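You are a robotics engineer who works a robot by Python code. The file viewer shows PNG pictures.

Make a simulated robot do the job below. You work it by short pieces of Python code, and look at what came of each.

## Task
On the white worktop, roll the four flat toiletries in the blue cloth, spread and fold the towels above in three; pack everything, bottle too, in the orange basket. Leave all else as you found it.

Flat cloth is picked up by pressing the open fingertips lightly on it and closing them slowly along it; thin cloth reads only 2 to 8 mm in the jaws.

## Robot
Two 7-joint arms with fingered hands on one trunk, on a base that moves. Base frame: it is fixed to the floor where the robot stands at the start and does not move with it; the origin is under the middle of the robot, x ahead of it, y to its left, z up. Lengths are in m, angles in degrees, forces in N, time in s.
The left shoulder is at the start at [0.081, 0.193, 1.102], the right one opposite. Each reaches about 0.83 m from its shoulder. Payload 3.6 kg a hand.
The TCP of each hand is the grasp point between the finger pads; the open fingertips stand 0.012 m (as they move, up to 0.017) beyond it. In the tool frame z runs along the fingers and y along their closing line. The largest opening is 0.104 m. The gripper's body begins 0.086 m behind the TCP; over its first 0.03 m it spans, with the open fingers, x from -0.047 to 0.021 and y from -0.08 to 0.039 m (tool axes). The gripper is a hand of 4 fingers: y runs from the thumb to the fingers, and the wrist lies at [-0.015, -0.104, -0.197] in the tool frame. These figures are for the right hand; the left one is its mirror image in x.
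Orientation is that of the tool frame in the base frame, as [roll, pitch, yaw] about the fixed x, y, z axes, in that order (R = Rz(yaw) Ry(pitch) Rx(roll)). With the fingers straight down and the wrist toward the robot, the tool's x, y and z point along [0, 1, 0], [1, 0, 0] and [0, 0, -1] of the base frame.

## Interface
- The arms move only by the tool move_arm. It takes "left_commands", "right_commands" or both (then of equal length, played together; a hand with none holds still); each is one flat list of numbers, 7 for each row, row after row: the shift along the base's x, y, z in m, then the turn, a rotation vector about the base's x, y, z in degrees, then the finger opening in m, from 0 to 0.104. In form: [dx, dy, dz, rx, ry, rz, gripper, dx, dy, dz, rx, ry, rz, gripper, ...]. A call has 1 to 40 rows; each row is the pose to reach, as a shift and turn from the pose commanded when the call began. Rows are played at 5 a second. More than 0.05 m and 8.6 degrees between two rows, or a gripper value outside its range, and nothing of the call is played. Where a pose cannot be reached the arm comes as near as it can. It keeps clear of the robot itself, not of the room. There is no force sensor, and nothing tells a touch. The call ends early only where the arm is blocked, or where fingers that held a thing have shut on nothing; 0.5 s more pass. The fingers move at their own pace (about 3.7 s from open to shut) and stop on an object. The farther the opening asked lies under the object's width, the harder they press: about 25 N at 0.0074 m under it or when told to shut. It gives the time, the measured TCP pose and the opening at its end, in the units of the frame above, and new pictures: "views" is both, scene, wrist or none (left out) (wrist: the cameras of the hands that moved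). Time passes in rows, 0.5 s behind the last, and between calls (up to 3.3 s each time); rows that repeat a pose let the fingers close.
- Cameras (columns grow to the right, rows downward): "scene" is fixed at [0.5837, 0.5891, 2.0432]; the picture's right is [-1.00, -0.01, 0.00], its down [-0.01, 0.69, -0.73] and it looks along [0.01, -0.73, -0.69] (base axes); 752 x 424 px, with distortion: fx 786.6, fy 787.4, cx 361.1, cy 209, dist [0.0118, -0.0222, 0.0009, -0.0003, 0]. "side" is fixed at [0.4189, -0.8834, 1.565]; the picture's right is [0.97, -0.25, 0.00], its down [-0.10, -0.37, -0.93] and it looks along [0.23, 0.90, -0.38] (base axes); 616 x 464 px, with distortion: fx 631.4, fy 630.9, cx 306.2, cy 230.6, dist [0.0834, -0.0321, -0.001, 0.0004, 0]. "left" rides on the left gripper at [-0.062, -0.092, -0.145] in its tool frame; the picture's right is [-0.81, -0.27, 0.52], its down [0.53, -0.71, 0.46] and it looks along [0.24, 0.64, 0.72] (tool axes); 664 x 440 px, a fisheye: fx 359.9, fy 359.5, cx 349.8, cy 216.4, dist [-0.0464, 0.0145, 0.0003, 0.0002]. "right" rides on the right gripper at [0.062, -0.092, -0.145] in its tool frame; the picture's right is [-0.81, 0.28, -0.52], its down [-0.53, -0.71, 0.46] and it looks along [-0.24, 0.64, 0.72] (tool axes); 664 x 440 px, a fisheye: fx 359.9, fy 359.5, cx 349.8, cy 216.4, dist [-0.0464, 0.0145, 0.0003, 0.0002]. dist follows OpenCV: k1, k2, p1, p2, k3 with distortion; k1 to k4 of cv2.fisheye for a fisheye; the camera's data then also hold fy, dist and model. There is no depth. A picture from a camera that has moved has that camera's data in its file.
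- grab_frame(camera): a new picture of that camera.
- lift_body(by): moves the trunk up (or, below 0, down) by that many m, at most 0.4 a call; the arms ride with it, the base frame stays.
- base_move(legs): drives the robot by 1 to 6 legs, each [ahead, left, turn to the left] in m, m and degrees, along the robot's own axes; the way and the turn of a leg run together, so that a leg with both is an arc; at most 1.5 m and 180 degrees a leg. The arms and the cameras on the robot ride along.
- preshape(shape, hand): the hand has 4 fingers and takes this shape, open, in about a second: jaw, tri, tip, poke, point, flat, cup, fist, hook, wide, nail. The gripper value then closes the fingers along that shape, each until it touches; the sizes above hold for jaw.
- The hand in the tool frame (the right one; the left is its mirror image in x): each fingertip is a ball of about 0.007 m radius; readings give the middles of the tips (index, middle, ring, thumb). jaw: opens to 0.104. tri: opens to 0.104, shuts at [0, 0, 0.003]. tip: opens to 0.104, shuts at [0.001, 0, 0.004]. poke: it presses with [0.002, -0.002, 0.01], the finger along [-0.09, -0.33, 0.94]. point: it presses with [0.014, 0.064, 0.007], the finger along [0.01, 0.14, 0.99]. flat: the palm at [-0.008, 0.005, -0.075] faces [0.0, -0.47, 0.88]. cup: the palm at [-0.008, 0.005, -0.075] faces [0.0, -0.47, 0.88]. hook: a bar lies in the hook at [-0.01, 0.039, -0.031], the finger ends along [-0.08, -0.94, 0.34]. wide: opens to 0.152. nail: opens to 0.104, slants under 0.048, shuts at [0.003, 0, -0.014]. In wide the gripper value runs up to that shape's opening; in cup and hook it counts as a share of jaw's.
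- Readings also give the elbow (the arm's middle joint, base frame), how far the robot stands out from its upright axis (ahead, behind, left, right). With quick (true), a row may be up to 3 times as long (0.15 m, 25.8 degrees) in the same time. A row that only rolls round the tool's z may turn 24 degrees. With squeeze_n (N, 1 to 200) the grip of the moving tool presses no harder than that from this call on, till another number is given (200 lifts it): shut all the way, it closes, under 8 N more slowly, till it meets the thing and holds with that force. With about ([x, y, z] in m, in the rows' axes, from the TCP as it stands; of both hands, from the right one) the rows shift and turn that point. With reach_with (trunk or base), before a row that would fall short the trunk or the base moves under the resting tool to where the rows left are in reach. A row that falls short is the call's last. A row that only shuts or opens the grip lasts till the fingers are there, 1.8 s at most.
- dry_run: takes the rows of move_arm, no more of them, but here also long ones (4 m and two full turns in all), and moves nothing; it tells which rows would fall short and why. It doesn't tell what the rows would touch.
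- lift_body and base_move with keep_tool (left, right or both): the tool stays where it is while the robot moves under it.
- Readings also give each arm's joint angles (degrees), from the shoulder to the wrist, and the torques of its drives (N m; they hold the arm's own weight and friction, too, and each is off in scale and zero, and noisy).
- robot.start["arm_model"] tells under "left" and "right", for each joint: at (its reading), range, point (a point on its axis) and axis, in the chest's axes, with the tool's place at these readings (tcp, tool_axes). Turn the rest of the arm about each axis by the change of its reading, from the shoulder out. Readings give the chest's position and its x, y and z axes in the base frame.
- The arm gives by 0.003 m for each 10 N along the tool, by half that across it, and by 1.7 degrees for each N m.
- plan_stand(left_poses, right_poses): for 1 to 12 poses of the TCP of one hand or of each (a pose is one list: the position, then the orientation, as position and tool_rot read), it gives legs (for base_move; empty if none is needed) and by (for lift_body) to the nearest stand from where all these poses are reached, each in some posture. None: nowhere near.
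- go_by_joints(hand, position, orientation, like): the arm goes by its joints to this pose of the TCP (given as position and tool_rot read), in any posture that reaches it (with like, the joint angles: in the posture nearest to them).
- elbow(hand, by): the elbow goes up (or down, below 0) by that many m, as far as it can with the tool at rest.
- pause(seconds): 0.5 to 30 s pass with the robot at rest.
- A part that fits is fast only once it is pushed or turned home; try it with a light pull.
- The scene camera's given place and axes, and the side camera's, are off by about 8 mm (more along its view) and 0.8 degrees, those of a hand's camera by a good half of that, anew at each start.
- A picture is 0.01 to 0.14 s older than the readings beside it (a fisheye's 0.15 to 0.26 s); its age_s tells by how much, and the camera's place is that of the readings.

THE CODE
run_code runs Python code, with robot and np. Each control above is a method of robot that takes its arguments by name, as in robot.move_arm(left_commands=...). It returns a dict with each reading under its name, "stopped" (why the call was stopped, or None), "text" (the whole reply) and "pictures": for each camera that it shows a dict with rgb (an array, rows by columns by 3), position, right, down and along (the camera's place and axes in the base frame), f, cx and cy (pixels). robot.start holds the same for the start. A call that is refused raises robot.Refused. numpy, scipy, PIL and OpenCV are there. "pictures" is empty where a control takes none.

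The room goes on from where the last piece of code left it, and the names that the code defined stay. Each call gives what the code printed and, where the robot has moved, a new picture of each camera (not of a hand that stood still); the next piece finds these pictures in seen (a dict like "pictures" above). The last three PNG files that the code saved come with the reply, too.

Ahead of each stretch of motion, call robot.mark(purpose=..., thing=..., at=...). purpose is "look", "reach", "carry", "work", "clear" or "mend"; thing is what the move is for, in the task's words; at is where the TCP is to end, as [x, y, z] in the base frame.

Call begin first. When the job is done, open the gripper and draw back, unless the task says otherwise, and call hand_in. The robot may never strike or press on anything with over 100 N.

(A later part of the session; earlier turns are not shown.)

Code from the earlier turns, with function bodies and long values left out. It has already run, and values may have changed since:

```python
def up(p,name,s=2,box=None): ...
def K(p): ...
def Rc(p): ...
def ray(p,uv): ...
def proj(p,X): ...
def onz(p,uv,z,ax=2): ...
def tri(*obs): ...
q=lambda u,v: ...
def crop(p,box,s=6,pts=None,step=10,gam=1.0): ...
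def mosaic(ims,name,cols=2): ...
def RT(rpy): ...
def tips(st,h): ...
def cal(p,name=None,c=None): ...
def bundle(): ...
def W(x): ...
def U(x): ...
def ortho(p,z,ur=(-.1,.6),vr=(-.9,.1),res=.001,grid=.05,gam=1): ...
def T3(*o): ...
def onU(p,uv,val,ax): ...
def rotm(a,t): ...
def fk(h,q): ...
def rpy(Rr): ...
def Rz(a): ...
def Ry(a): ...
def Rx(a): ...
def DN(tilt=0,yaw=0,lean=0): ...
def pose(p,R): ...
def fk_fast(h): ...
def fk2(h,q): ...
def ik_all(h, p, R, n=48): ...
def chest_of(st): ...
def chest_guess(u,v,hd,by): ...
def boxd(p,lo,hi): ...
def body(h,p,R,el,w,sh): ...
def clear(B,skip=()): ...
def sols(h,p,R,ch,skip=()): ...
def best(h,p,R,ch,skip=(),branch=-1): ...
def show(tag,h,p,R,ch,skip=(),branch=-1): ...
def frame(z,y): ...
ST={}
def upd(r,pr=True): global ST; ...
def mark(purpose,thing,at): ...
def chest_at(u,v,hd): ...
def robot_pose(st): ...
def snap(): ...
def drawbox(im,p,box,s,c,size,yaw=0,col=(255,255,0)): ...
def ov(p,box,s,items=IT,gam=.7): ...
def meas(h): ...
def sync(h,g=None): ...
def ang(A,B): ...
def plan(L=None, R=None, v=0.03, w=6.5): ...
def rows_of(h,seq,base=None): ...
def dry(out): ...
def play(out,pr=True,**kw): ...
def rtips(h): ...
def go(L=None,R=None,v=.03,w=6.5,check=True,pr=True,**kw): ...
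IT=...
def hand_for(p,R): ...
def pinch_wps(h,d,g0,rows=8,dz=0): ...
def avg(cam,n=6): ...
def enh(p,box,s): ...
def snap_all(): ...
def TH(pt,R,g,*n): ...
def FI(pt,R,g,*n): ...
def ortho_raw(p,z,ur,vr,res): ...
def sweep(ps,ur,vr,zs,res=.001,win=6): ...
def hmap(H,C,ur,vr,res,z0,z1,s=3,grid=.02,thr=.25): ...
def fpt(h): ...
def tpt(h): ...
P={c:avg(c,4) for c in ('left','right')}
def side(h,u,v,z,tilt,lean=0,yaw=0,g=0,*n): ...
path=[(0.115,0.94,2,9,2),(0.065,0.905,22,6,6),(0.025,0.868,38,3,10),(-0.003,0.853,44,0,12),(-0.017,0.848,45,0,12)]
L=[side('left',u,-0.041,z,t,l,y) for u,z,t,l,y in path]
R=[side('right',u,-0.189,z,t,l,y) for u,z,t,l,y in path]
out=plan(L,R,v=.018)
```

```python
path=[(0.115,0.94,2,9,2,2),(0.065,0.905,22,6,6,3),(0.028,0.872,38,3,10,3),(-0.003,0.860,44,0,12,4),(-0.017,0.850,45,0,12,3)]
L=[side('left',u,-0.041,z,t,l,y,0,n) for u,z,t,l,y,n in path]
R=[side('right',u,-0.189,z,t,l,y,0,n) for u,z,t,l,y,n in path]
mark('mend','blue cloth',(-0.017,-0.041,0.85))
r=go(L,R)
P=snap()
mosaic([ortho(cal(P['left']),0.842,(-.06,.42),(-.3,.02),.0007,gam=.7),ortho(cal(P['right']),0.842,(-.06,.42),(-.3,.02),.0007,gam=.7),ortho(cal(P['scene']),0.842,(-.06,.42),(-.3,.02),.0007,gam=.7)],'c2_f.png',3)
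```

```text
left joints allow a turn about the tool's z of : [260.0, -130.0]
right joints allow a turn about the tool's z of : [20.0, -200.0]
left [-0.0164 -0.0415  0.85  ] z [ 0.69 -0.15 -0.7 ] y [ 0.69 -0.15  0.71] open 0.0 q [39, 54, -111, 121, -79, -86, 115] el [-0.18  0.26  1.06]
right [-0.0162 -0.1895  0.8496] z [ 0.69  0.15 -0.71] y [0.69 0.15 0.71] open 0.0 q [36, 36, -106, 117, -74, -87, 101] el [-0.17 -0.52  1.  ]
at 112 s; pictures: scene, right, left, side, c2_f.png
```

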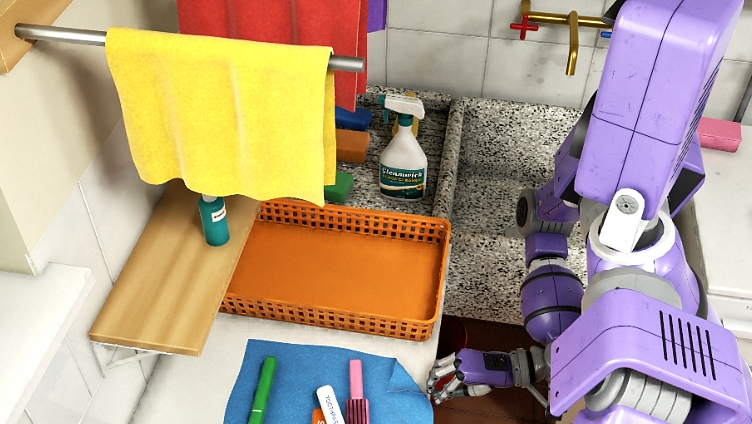

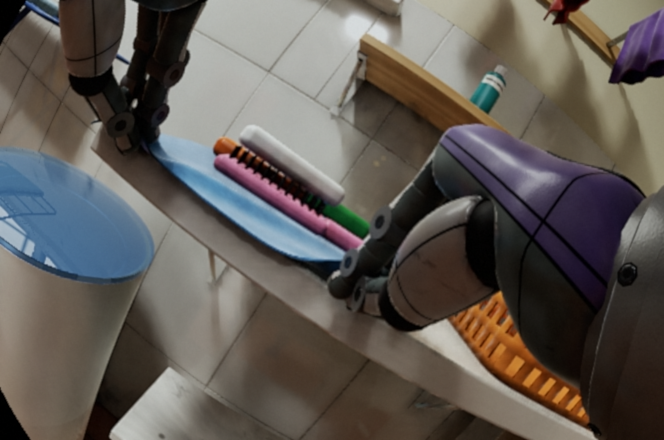

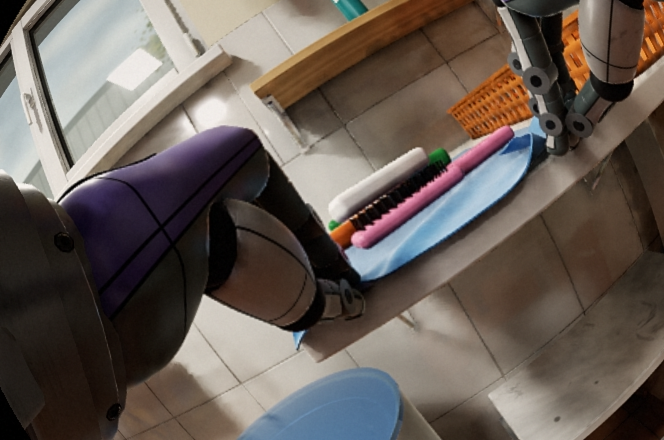

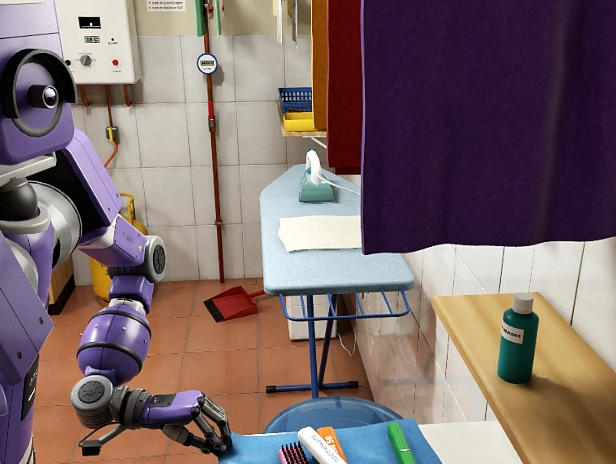

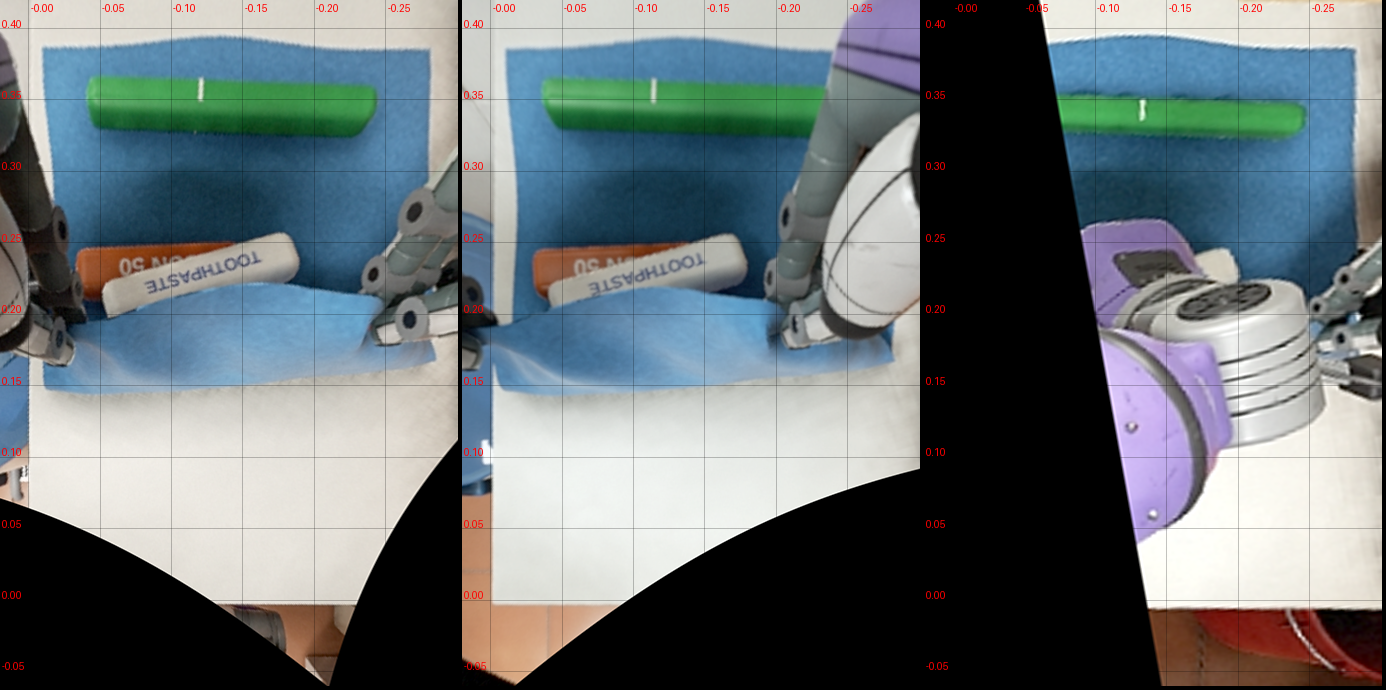

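```python
P={c:avg(c,4) for c in ('scene','side','left','right')}
mosaic([crop(P['scene'],(210,320,480,424),5,gam=.8),crop(P['side'],(170,380,450,464),5,gam=.8)],'c2_g.png',1)
mosaic([crop(P['left'],(280,90,620,370),2.6,gam=.6),crop(P['right'],(90,80,430,340),2.6,gam=.6)],'c2_h.png',2)
mosaic([ortho(cal(P['scene']),0.842,(-.06,.42),(-.3,.02),.0007,gam=.7),ortho(cal(P['side']),0.842,(-.06,.42),(-.3,.02),.0007,gam=.7)],'c2_i.png',3)
```

```text
scene 1.2798470326508764
side 1.2522099846992087
left 4.246953723986857
right 9.138415023731289
at 112 s; pictures: c2_g.png, c2_h.png, c2_i.png
```

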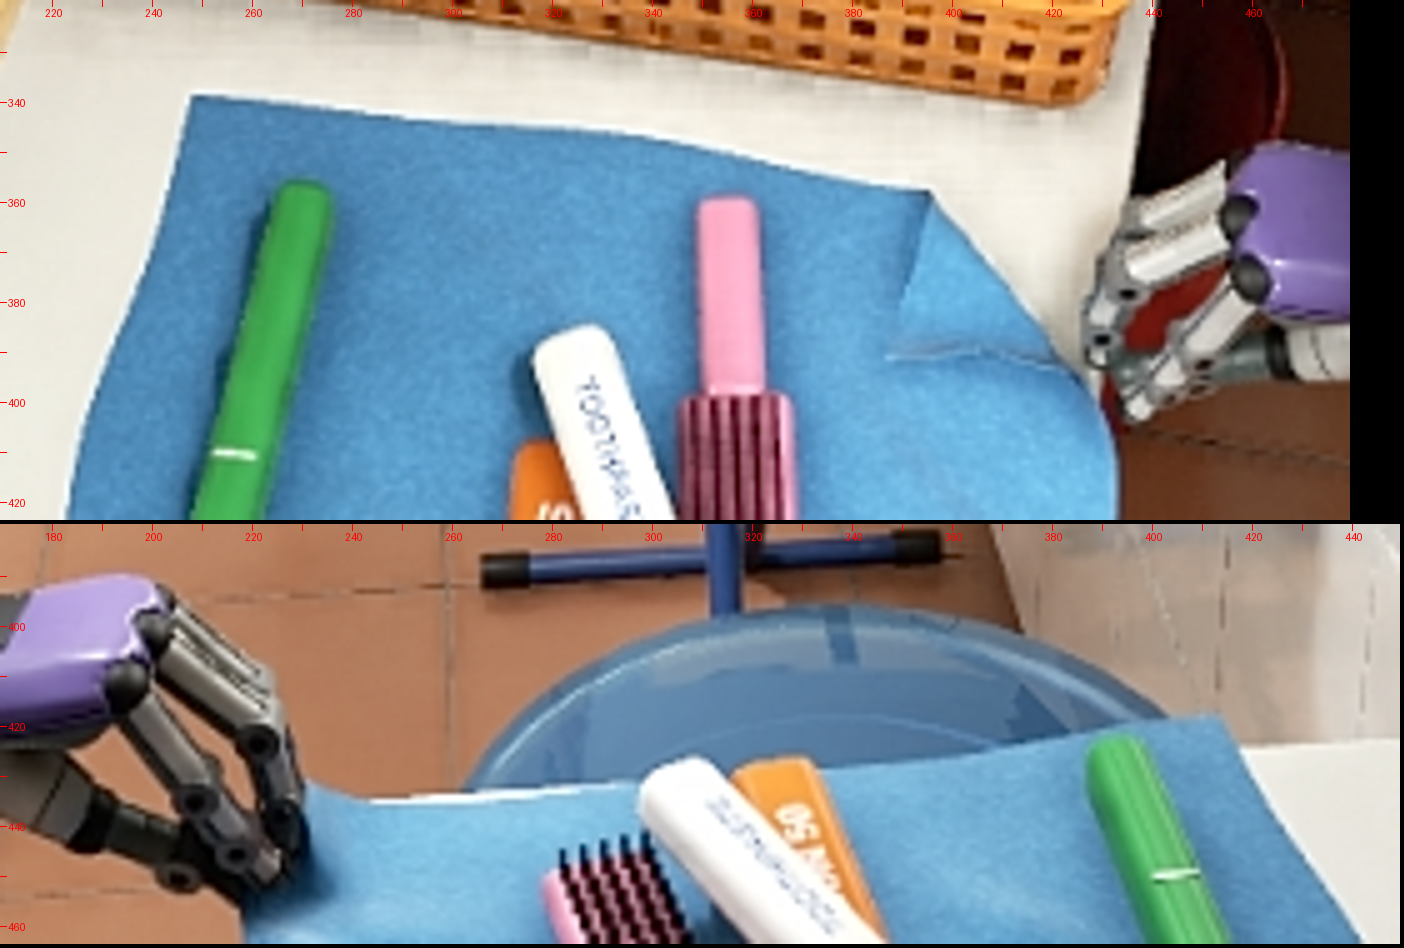

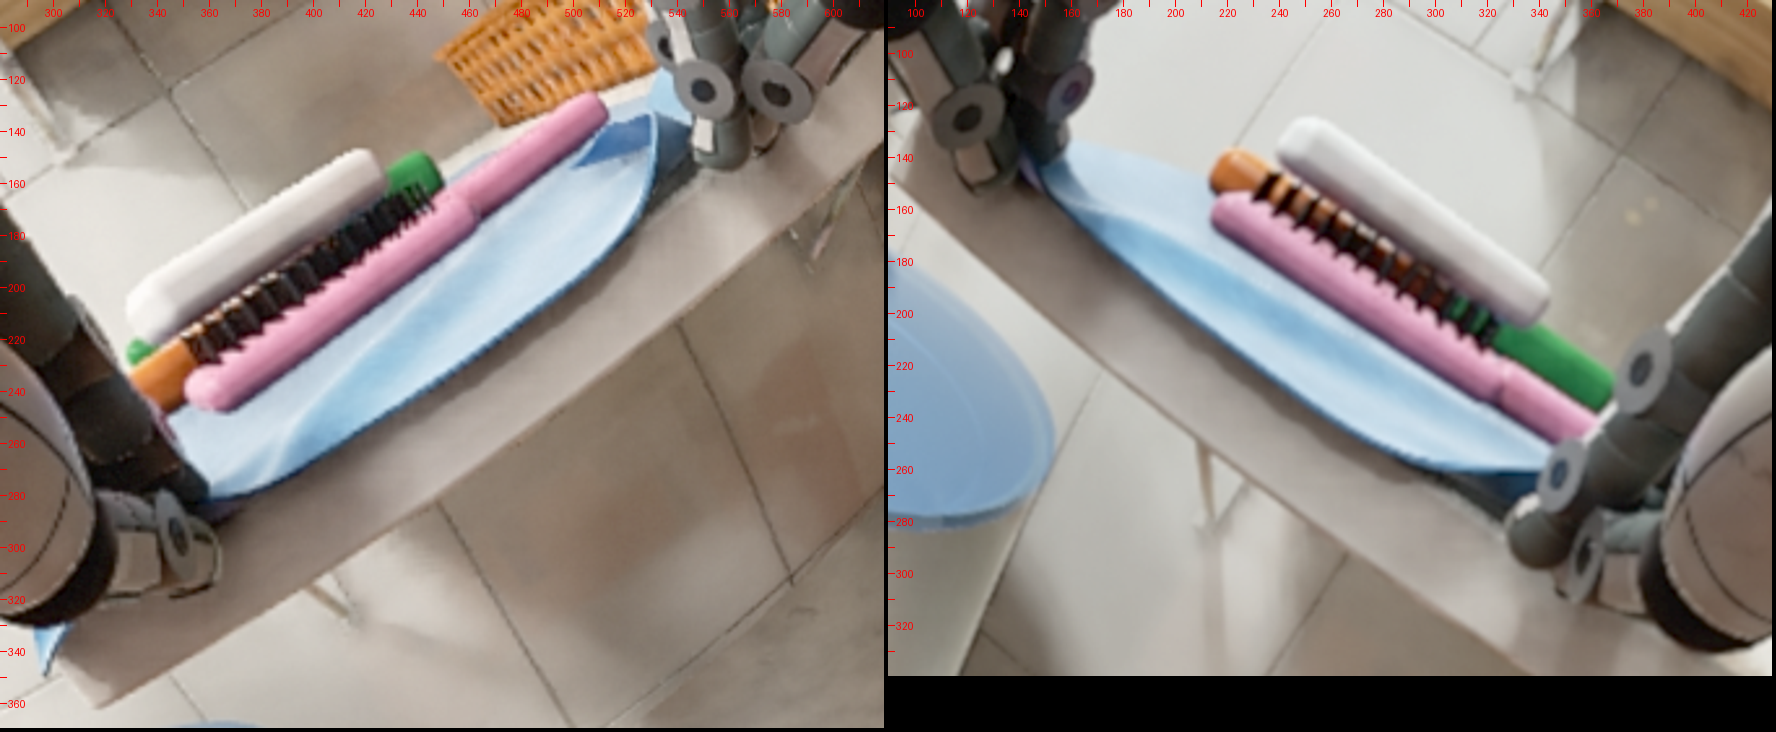

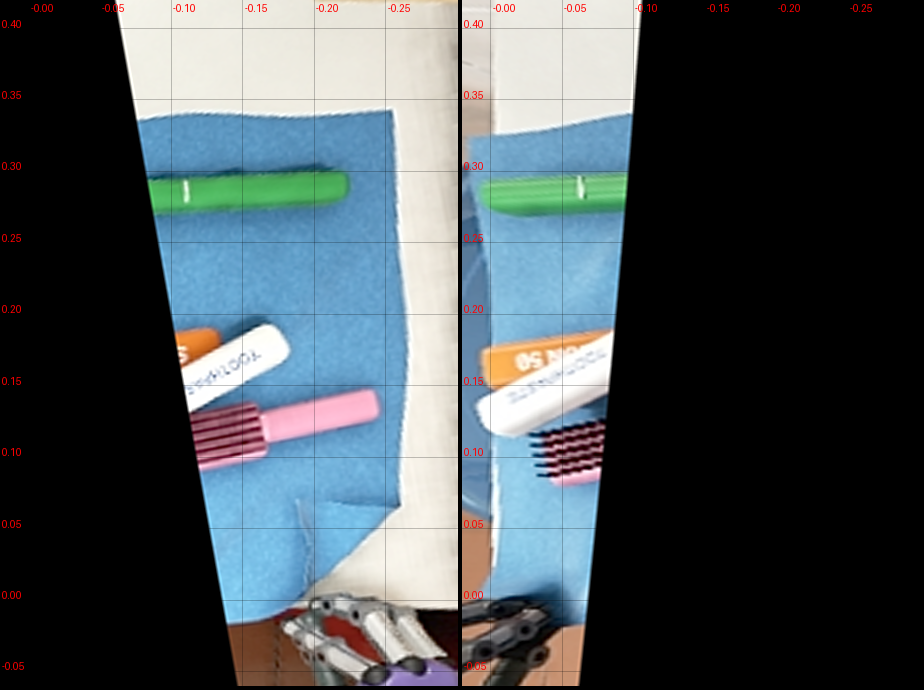

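```python
mark('reach','toothpaste and sun cream',(0.15,-0.10,0.95))
r=go(None,[((-0.012,-0.19,0.89),DN(42,12,0),0.01),((0.06,-0.15,0.945),DN(20,10,4),0.04),((0.15,-0.105,0.95),DN(0,8,0),0.06)])
P={c:avg(c,3) for c in ('scene','side','left','right')}
mosaic([ortho(cal(P['right']),z,(-.04,.36),(-.3,.04),.0006,gam=.7) for z in (.842,.864,.885)],'c2_j.png',3)
```

```text
right joints allow a turn about the tool's z of : [30.0, -220.0]
left [-0.0163 -0.0415  0.85  ] z [ 0.69 -0.15 -0.71] y [ 0.69 -0.15  0.71] open 0.0 q [39, 54, -111, 121, -79, -86, 115] el [-0.18  0.26  1.06]
right [ 0.1506 -0.1053  0.9503] z [-0. -0. -1.] y [ 0.99  0.14 -0.  ] open 0.058 q [64, 12, -67, 111, 16, -98, 63] el [-0.02 -0.4   1.05]
scene 1.285008321624515
side 1.2512047040603076
left 3.830915708287696
right 2.573054718875502
at 115 s; pictures: scene, right, side, c2_j.png
```

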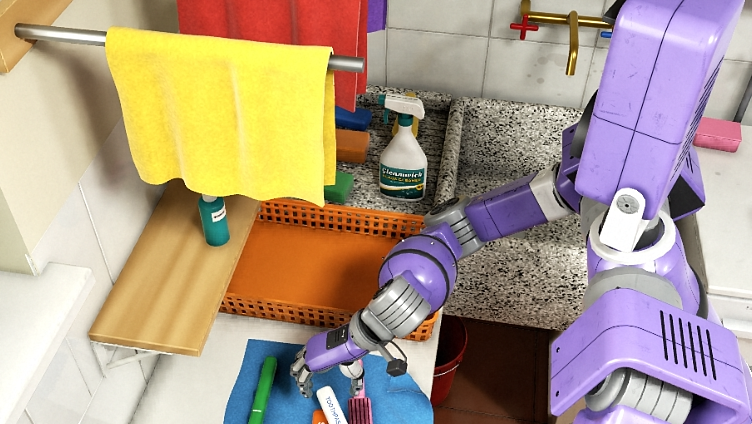

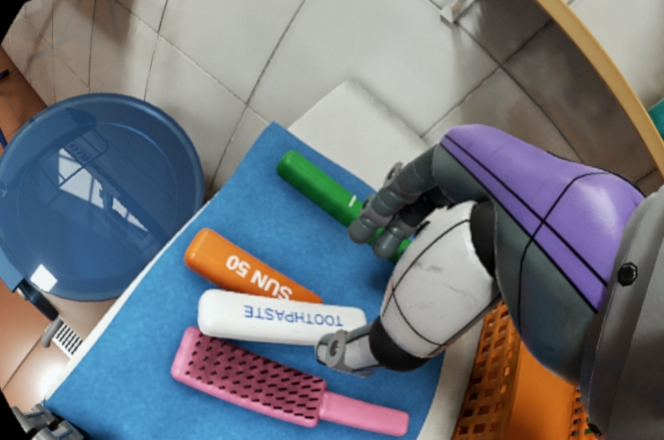

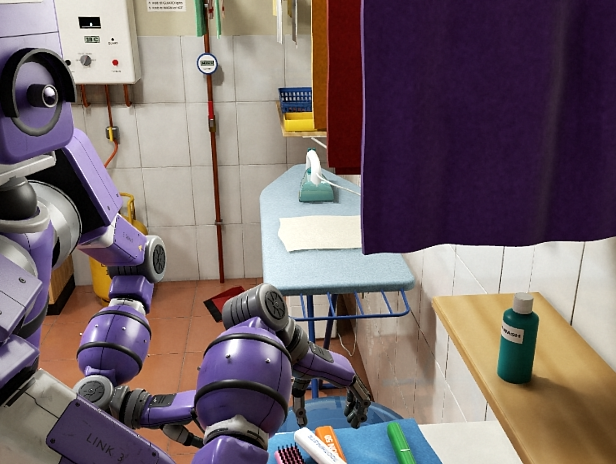

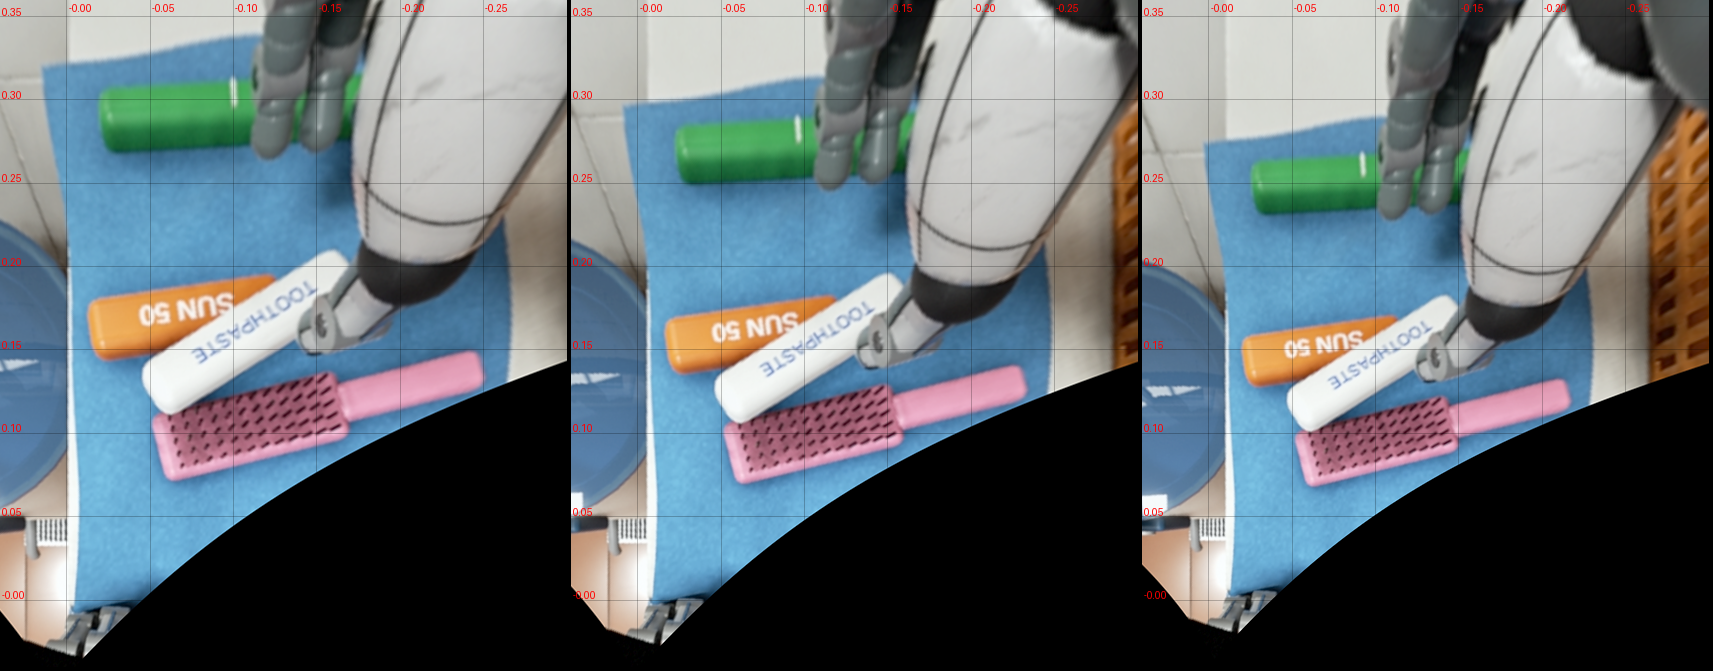

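```python
print(IT)
P={c:avg(c,3) for c in ('scene','side','left','right')}
IT={'sun':((0.163,-0.069,0.853),(0.03,0.105,0.022),8),'tube':((0.149,-0.104,0.8745),(0.027,0.118,0.021),28),'brush':((0.102,-0.105,0.849),(0.037,0.104,0.014),13),'green':((0.282,-0.115,0.853),(0.023,0.187,0.022),3)}
mosaic([ov(P['right'],(150,130,430,440),2.8,IT),ov(P['left'],(310,110,530,270),4,IT),ov(P['scene'],(240,340,400,424),5,IT),ov(P['side'],(260,410,430,464),5,IT)],'c2_k.png',2)
```

```text
{'sun': ([0.364, -0.153, 1.121], [0.033, 0.105, 0.022], -1), 'green': ([0.4235, -0.197, 1.121], [0.026, 0.187, 0.022], 0), 'bhead': ([0.391, -0.369, 1.116], [0.038, 0.102, 0.012], 1), 'bhand': ([0.393, -0.46, 1.117], [0.018, 0.08, 0.014], 1), 'tube': ([0.446, -0.428, 1.1215], [0.032, 0.118, 0.023], 2)}
scene 1.2819807557205942
side 1.2518018081056874
left 8.276725082146768
right 5.6552733661920405
at 115 s; pictures: c2_k.png
```

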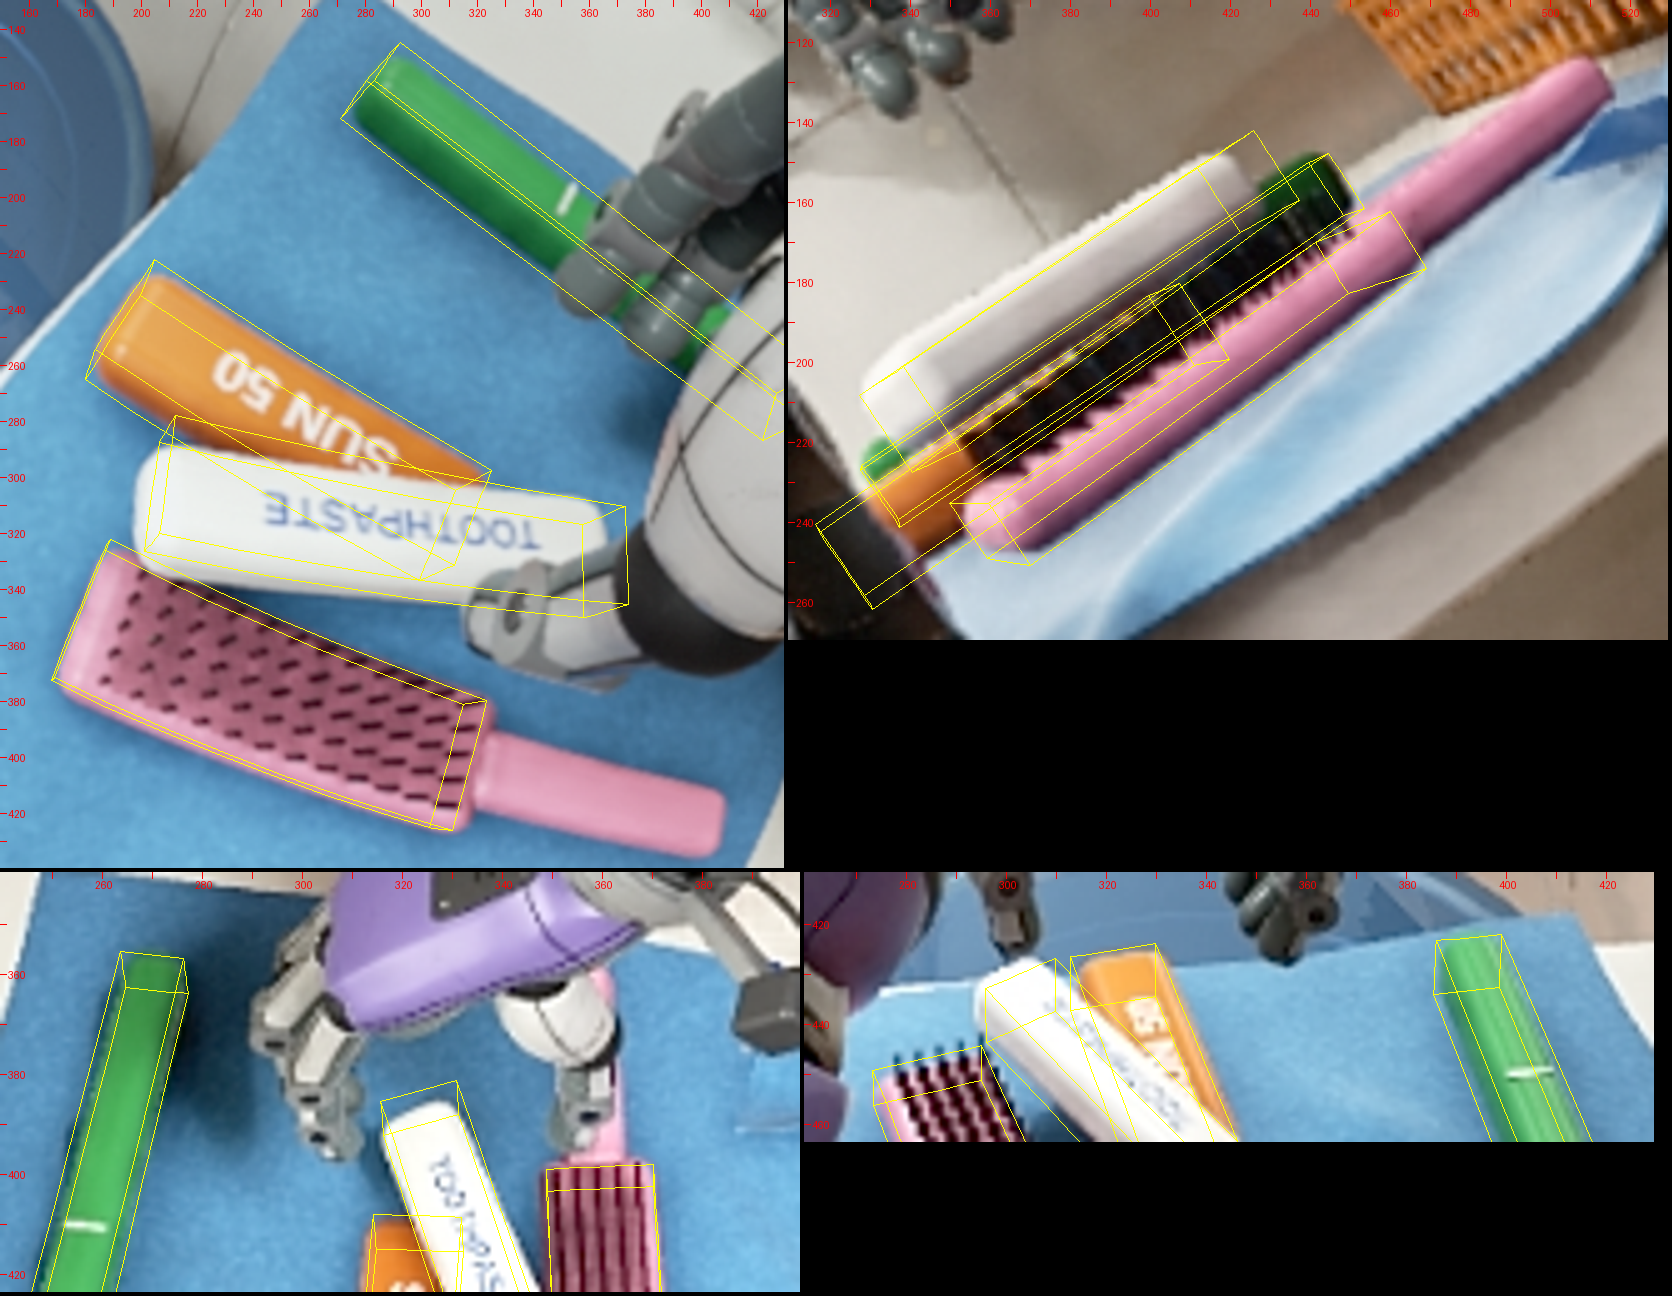

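```python
mark('reach','toothpaste',(0.156,-0.117,0.878))
r=go(None,[((0.156,-0.117,0.905),DN(0,30,0),0.041,3),((0.156,-0.117,0.878),None,0.041,2),(None,None,0.0,1),(None,None,0,2)],squeeze_n=8)
print(ST['right_opening'])
if 0.018<ST['right_opening']<0.034:
    mark('carry','toothpaste',(0.1658,-0.092,0.879))
    r=go(None,[((0.159,-0.110,0.884),DN(0,22,0),0,2),((0.1658,-0.092,0.882),DN(0,8,0),0,3),((0.1658,-0.092,0.8785),None,0,1)])
```

```text
right joints allow a turn about the tool's z of : [70.0, -160.0]
left [-0.0162 -0.0415  0.8501] z [ 0.69 -0.15 -0.7 ] y [ 0.69 -0.15  0.71] open 0.0 q [39, 54, -111, 121, -79, -86, 115] el [-0.18  0.26  1.06]
right [ 0.1568 -0.1174  0.878 ] z [-0.  0. -1.] y [ 0.87  0.5  -0.  ] open 0.0191 q [61, 21, -70, 105, 23, -72, 44] el [-0.04 -0.45  1.05]
0.0191
right joints allow a turn about the tool's z of : [60.0, -150.0]
left [-0.0162 -0.0416  0.85  ] z [ 0.69 -0.15 -0.71] y [ 0.69 -0.15  0.71] open 0.0 q [39, 54, -111, 121, -79, -86, 115] el [-0.18  0.26  1.06]
right [ 0.1668 -0.0924  0.8787] z [-0.  0. -1.] y [ 0.99  0.14 -0.  ] open 0.0188 q [60, 10, -69, 99, 10, -86, 63] el [-0.03 -0.39  1.03]
at 120 s; pictures: scene, right, side
```

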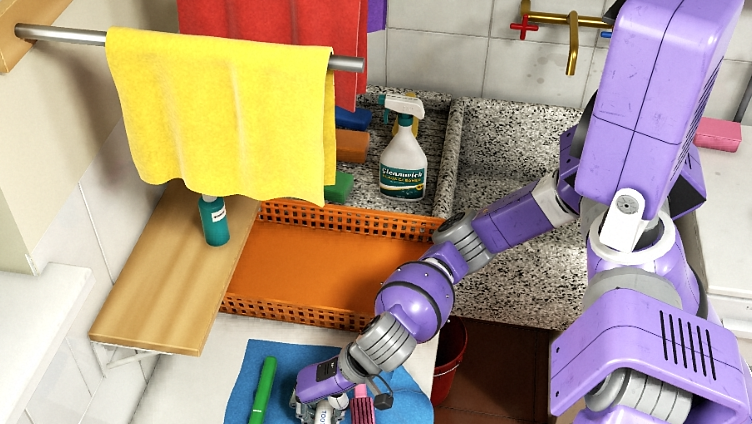

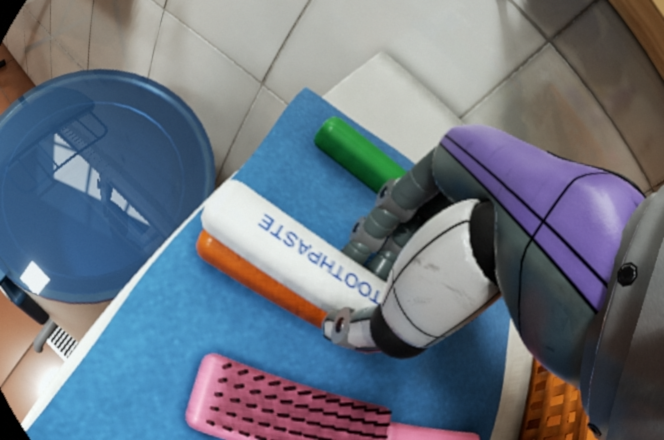

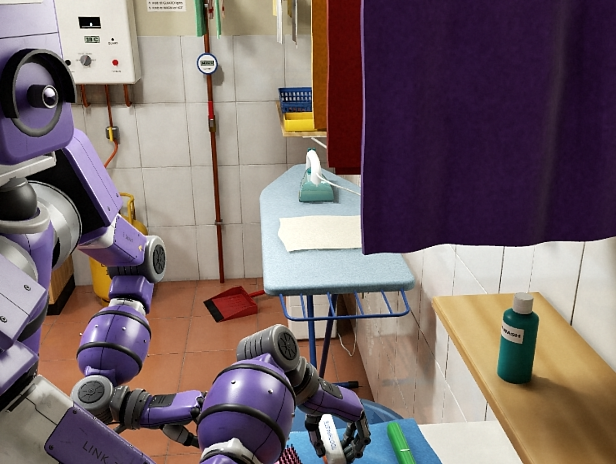

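```python
P={c:avg(c,3) for c in ('scene','side','left','right')}
IT['tube']=((0.1635,-0.072,0.8745),(0.027,0.118,0.021),8)
mosaic([ov(P['right'],(170,110,430,400),2.8,IT),ov(P['left'],(290,90,530,270),4,IT),ov(P['scene'],(240,340,400,424),5,IT),ov(P['side'],(260,390,430,464),5,IT)],'c2_l.png',2)
```

```text
scene 1.2867144637361168
side 1.2523219417077176
left 8.299752418765973
right 2.5587029937933554
at 120 s; pictures: c2_l.png
```

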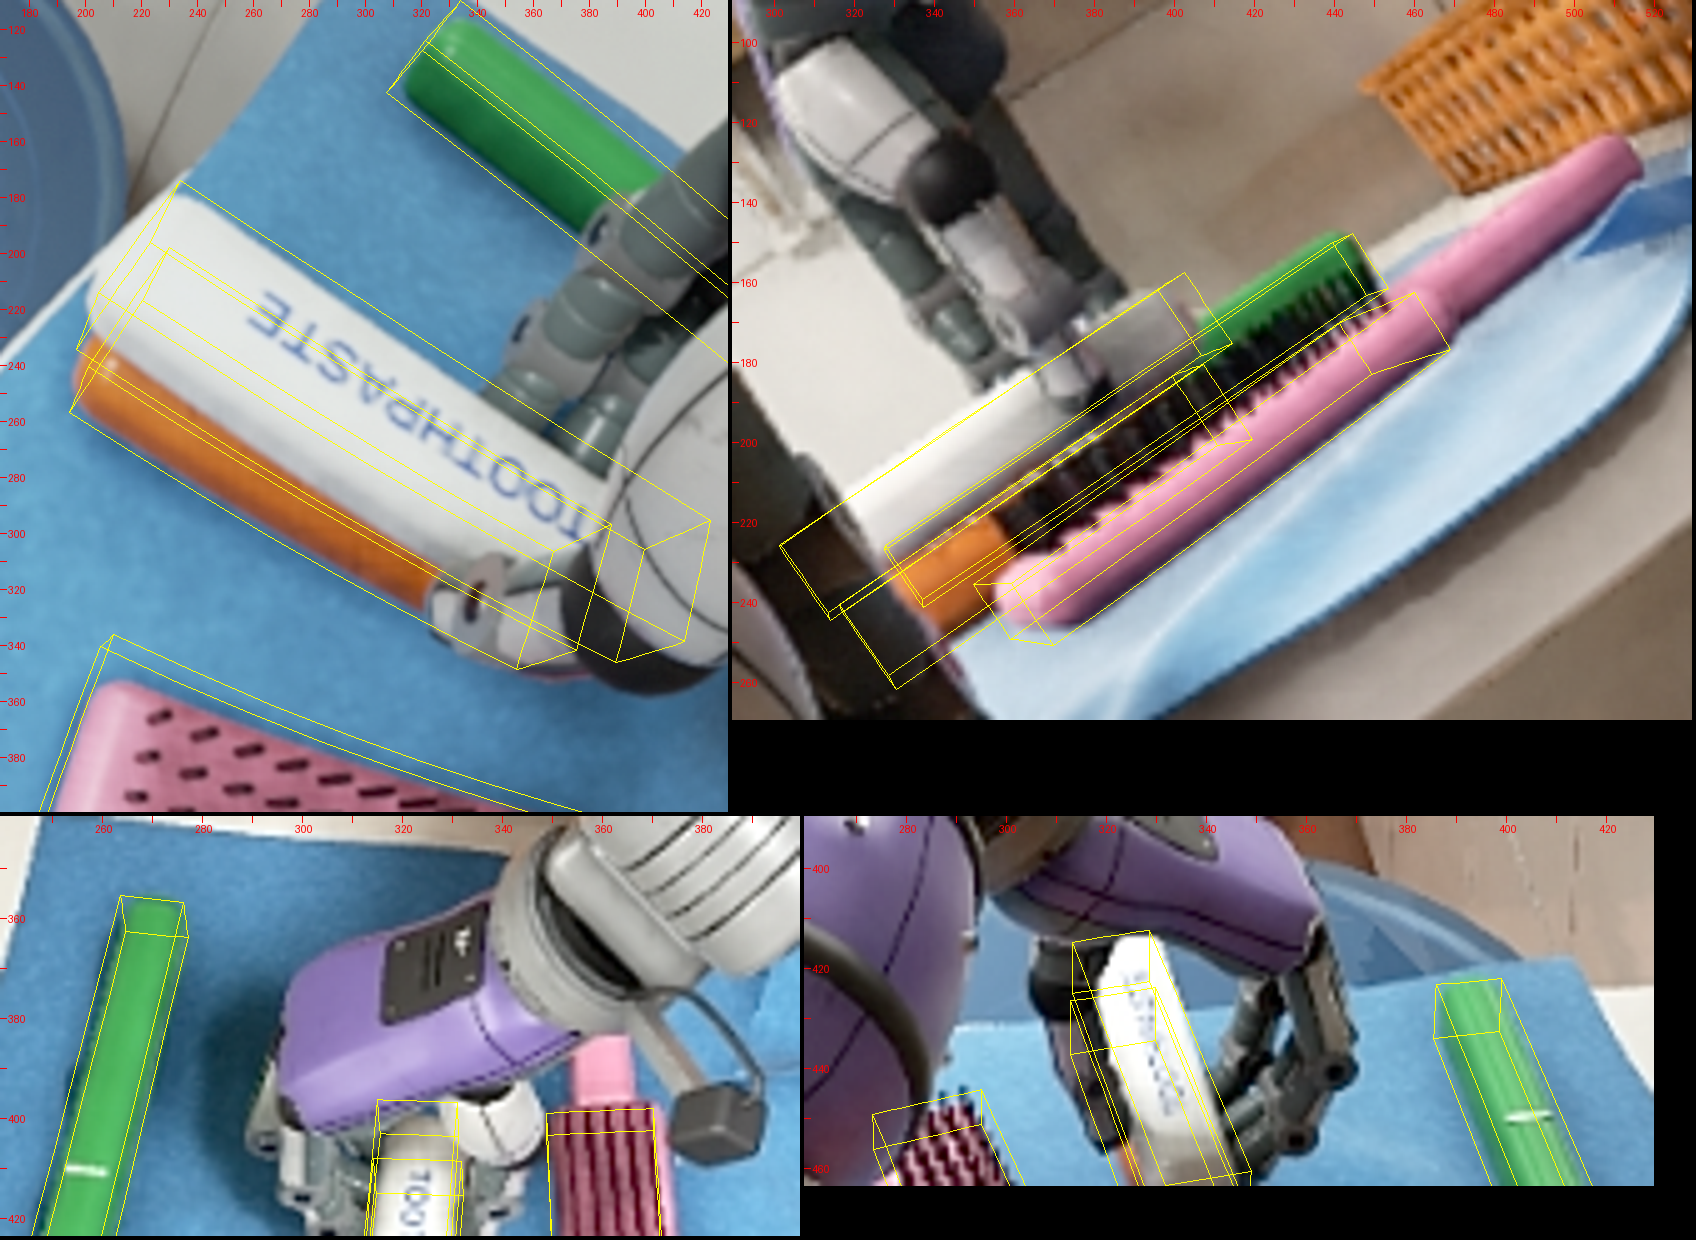

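```python
mark('reach','sun cream',(0.1655,-0.088,0.857))
r=go(None,[(None,None,0.044,4),((0.1655,-0.088,0.857),None,0.044,3),(None,None,0,1),(None,None,0,2)],squeeze_n=8)
print(ST['right_opening'])
assert 0.02<ST['right_opening']<0.036
mark('carry','sun cream with toothpaste',(0.165,-0.136,0.857))
r=go(None,[((0.1655,-0.098,0.861),None,0,2),((0.165,-0.128,0.861),DN(0,5,0),0,3),((0.165,-0.136,0.857),None,0,2)],pr=False)
mark('reach','green case',(0.282,-0.118,0.90))
r=go(None,[(None,None,0.044,4),((0.165,-0.136,0.905),None,0.046,3),((0.225,-0.128,0.925),DN(0,4,0),0.046,2),((0.282,-0.120,0.895),DN(0,3,0),0.046,3)])
```

```text
right joints allow a turn about the tool's z of : [70.0, -140.0]
left [-0.0162 -0.0415  0.8501] z [ 0.69 -0.15 -0.7 ] y [ 0.69 -0.15  0.71] open 0.0 q [39, 54, -111, 121, -79, -86, 115] el [-0.18  0.26  1.06]
right [ 0.166  -0.0888  0.8571] z [-0. -0. -1.] y [ 0.99  0.14 -0.  ] open 0.0284 q [58, 10, -70, 96, 8, -83, 63] el [-0.04 -0.39  1.03]
0.0284
right joints allow a turn about the tool's z of : [70.0, -170.0]
right joints allow a turn about the tool's z of : [60.0, -90.0]
left [-0.0163 -0.0415  0.8501] z [ 0.69 -0.15 -0.71] y [ 0.69 -0.15  0.71] open 0.0 q [39, 54, -111, 121, -79, -86, 115] el [-0.18  0.26  1.06]
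right [ 0.2827 -0.1205  0.8952] z [ 0. -0. -1.] y [ 1.    0.05 -0.  ] open 0.0441 q [69, 6, -62, 76, 16, -76, 55] el [ 0.   -0.37  1.07]
at 129 s; pictures: scene, right, side
```

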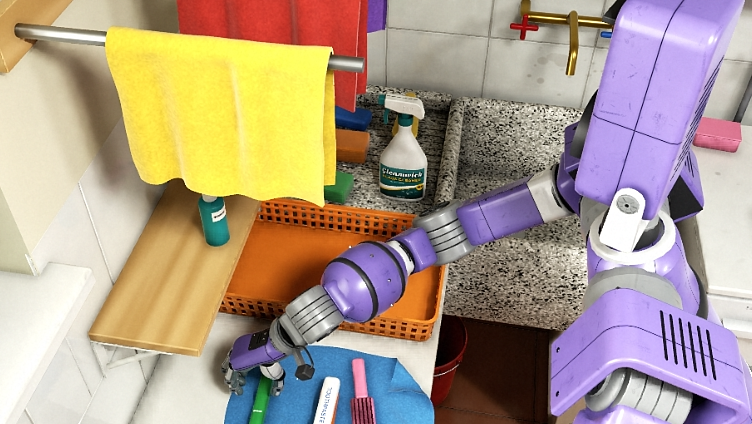

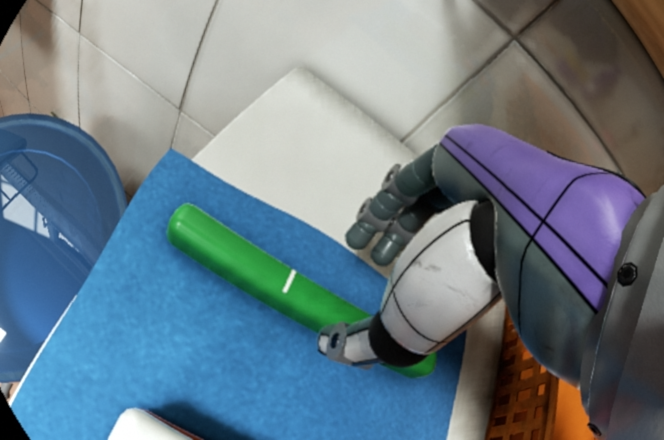

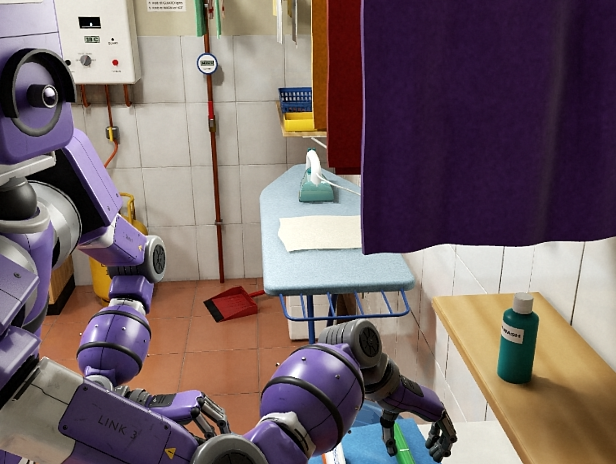

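```python
mark('reach','green case',(0.281,-0.111,0.857))
r=go(None,[((0.281,-0.111,0.857),DN(0,3,0),0.042,3),(None,None,0,1),(None,None,0,2)],squeeze_n=8)
assert 0.014<ST['right_opening']<0.03
mark('carry','green case',(0.101,-0.11,0.892))
r=go(None,[((0.27,-0.111,0.905),None,0,3),((0.17,-0.111,0.925),DN(0,8,0),0,4),((0.108,-0.111,0.915),DN(0,13,0),0,3),((0.101,-0.111,0.893),DN(0,13,0),0,2)])
P={c:avg(c,3) for c in ('scene','side','left','right')}
IT={'sun':((0.163,-0.117,0.853),(0.03,0.105,0.022),5),'tube':((0.1635,-0.12,0.8745),(0.027,0.118,0.021),5),'brush':((0.100,-0.105,0.849),(0.037,0.104,0.014),13),'green':((0.101,-0.113,0.889),(0.023,0.187,0.022),13)}
mosaic([ov(P['right'],(130,110,470,400),2.6,IT),ov(P['left'],(290,60,560,280),3.4,IT),ov(P['scene'],(290,340,420,424),6,IT),ov(P['side'],(240,380,400,464),5,IT)],'c2_m.png',2)
```

```text
right joints allow a turn about the tool's z of : [50.0, -80.0]
left [-0.0163 -0.0414  0.8501] z [ 0.69 -0.15 -0.7 ] y [ 0.69 -0.15  0.71] open 0.0 q [39, 54, -111, 121, -79, -86, 115] el [-0.18  0.26  1.06]
right [ 0.2815 -0.1116  0.857 ] z [ 0. -0. -1.] y [1.   0.05 0.  ] open 0.0154 q [66, 4, -64, 70, 13, -71, 56] el [-0.01 -0.36  1.06]
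right joints allow a turn about the tool's z of : [50.0, -230.0]
left [-0.0162 -0.0415  0.8501] z [ 0.69 -0.15 -0.7 ] y [ 0.69 -0.15  0.71] open 0.0 q [39, 54, -111, 121, -79, -86, 115] el [-0.18  0.26  1.06]
right [ 0.1014 -0.1114  0.8933] z [-0.  0. -1.] y [ 0.97  0.22 -0.  ] open 0.0139 q [56, 17, -71, 116, 9, -92, 63] el [-0.05 -0.43  1.02]
scene 1.2802871587715776
side 1.2488722663830423
left 8.341326670317635
right 4.608216958744067
at 135 s; pictures: scene, right, side, c2_m.png
```

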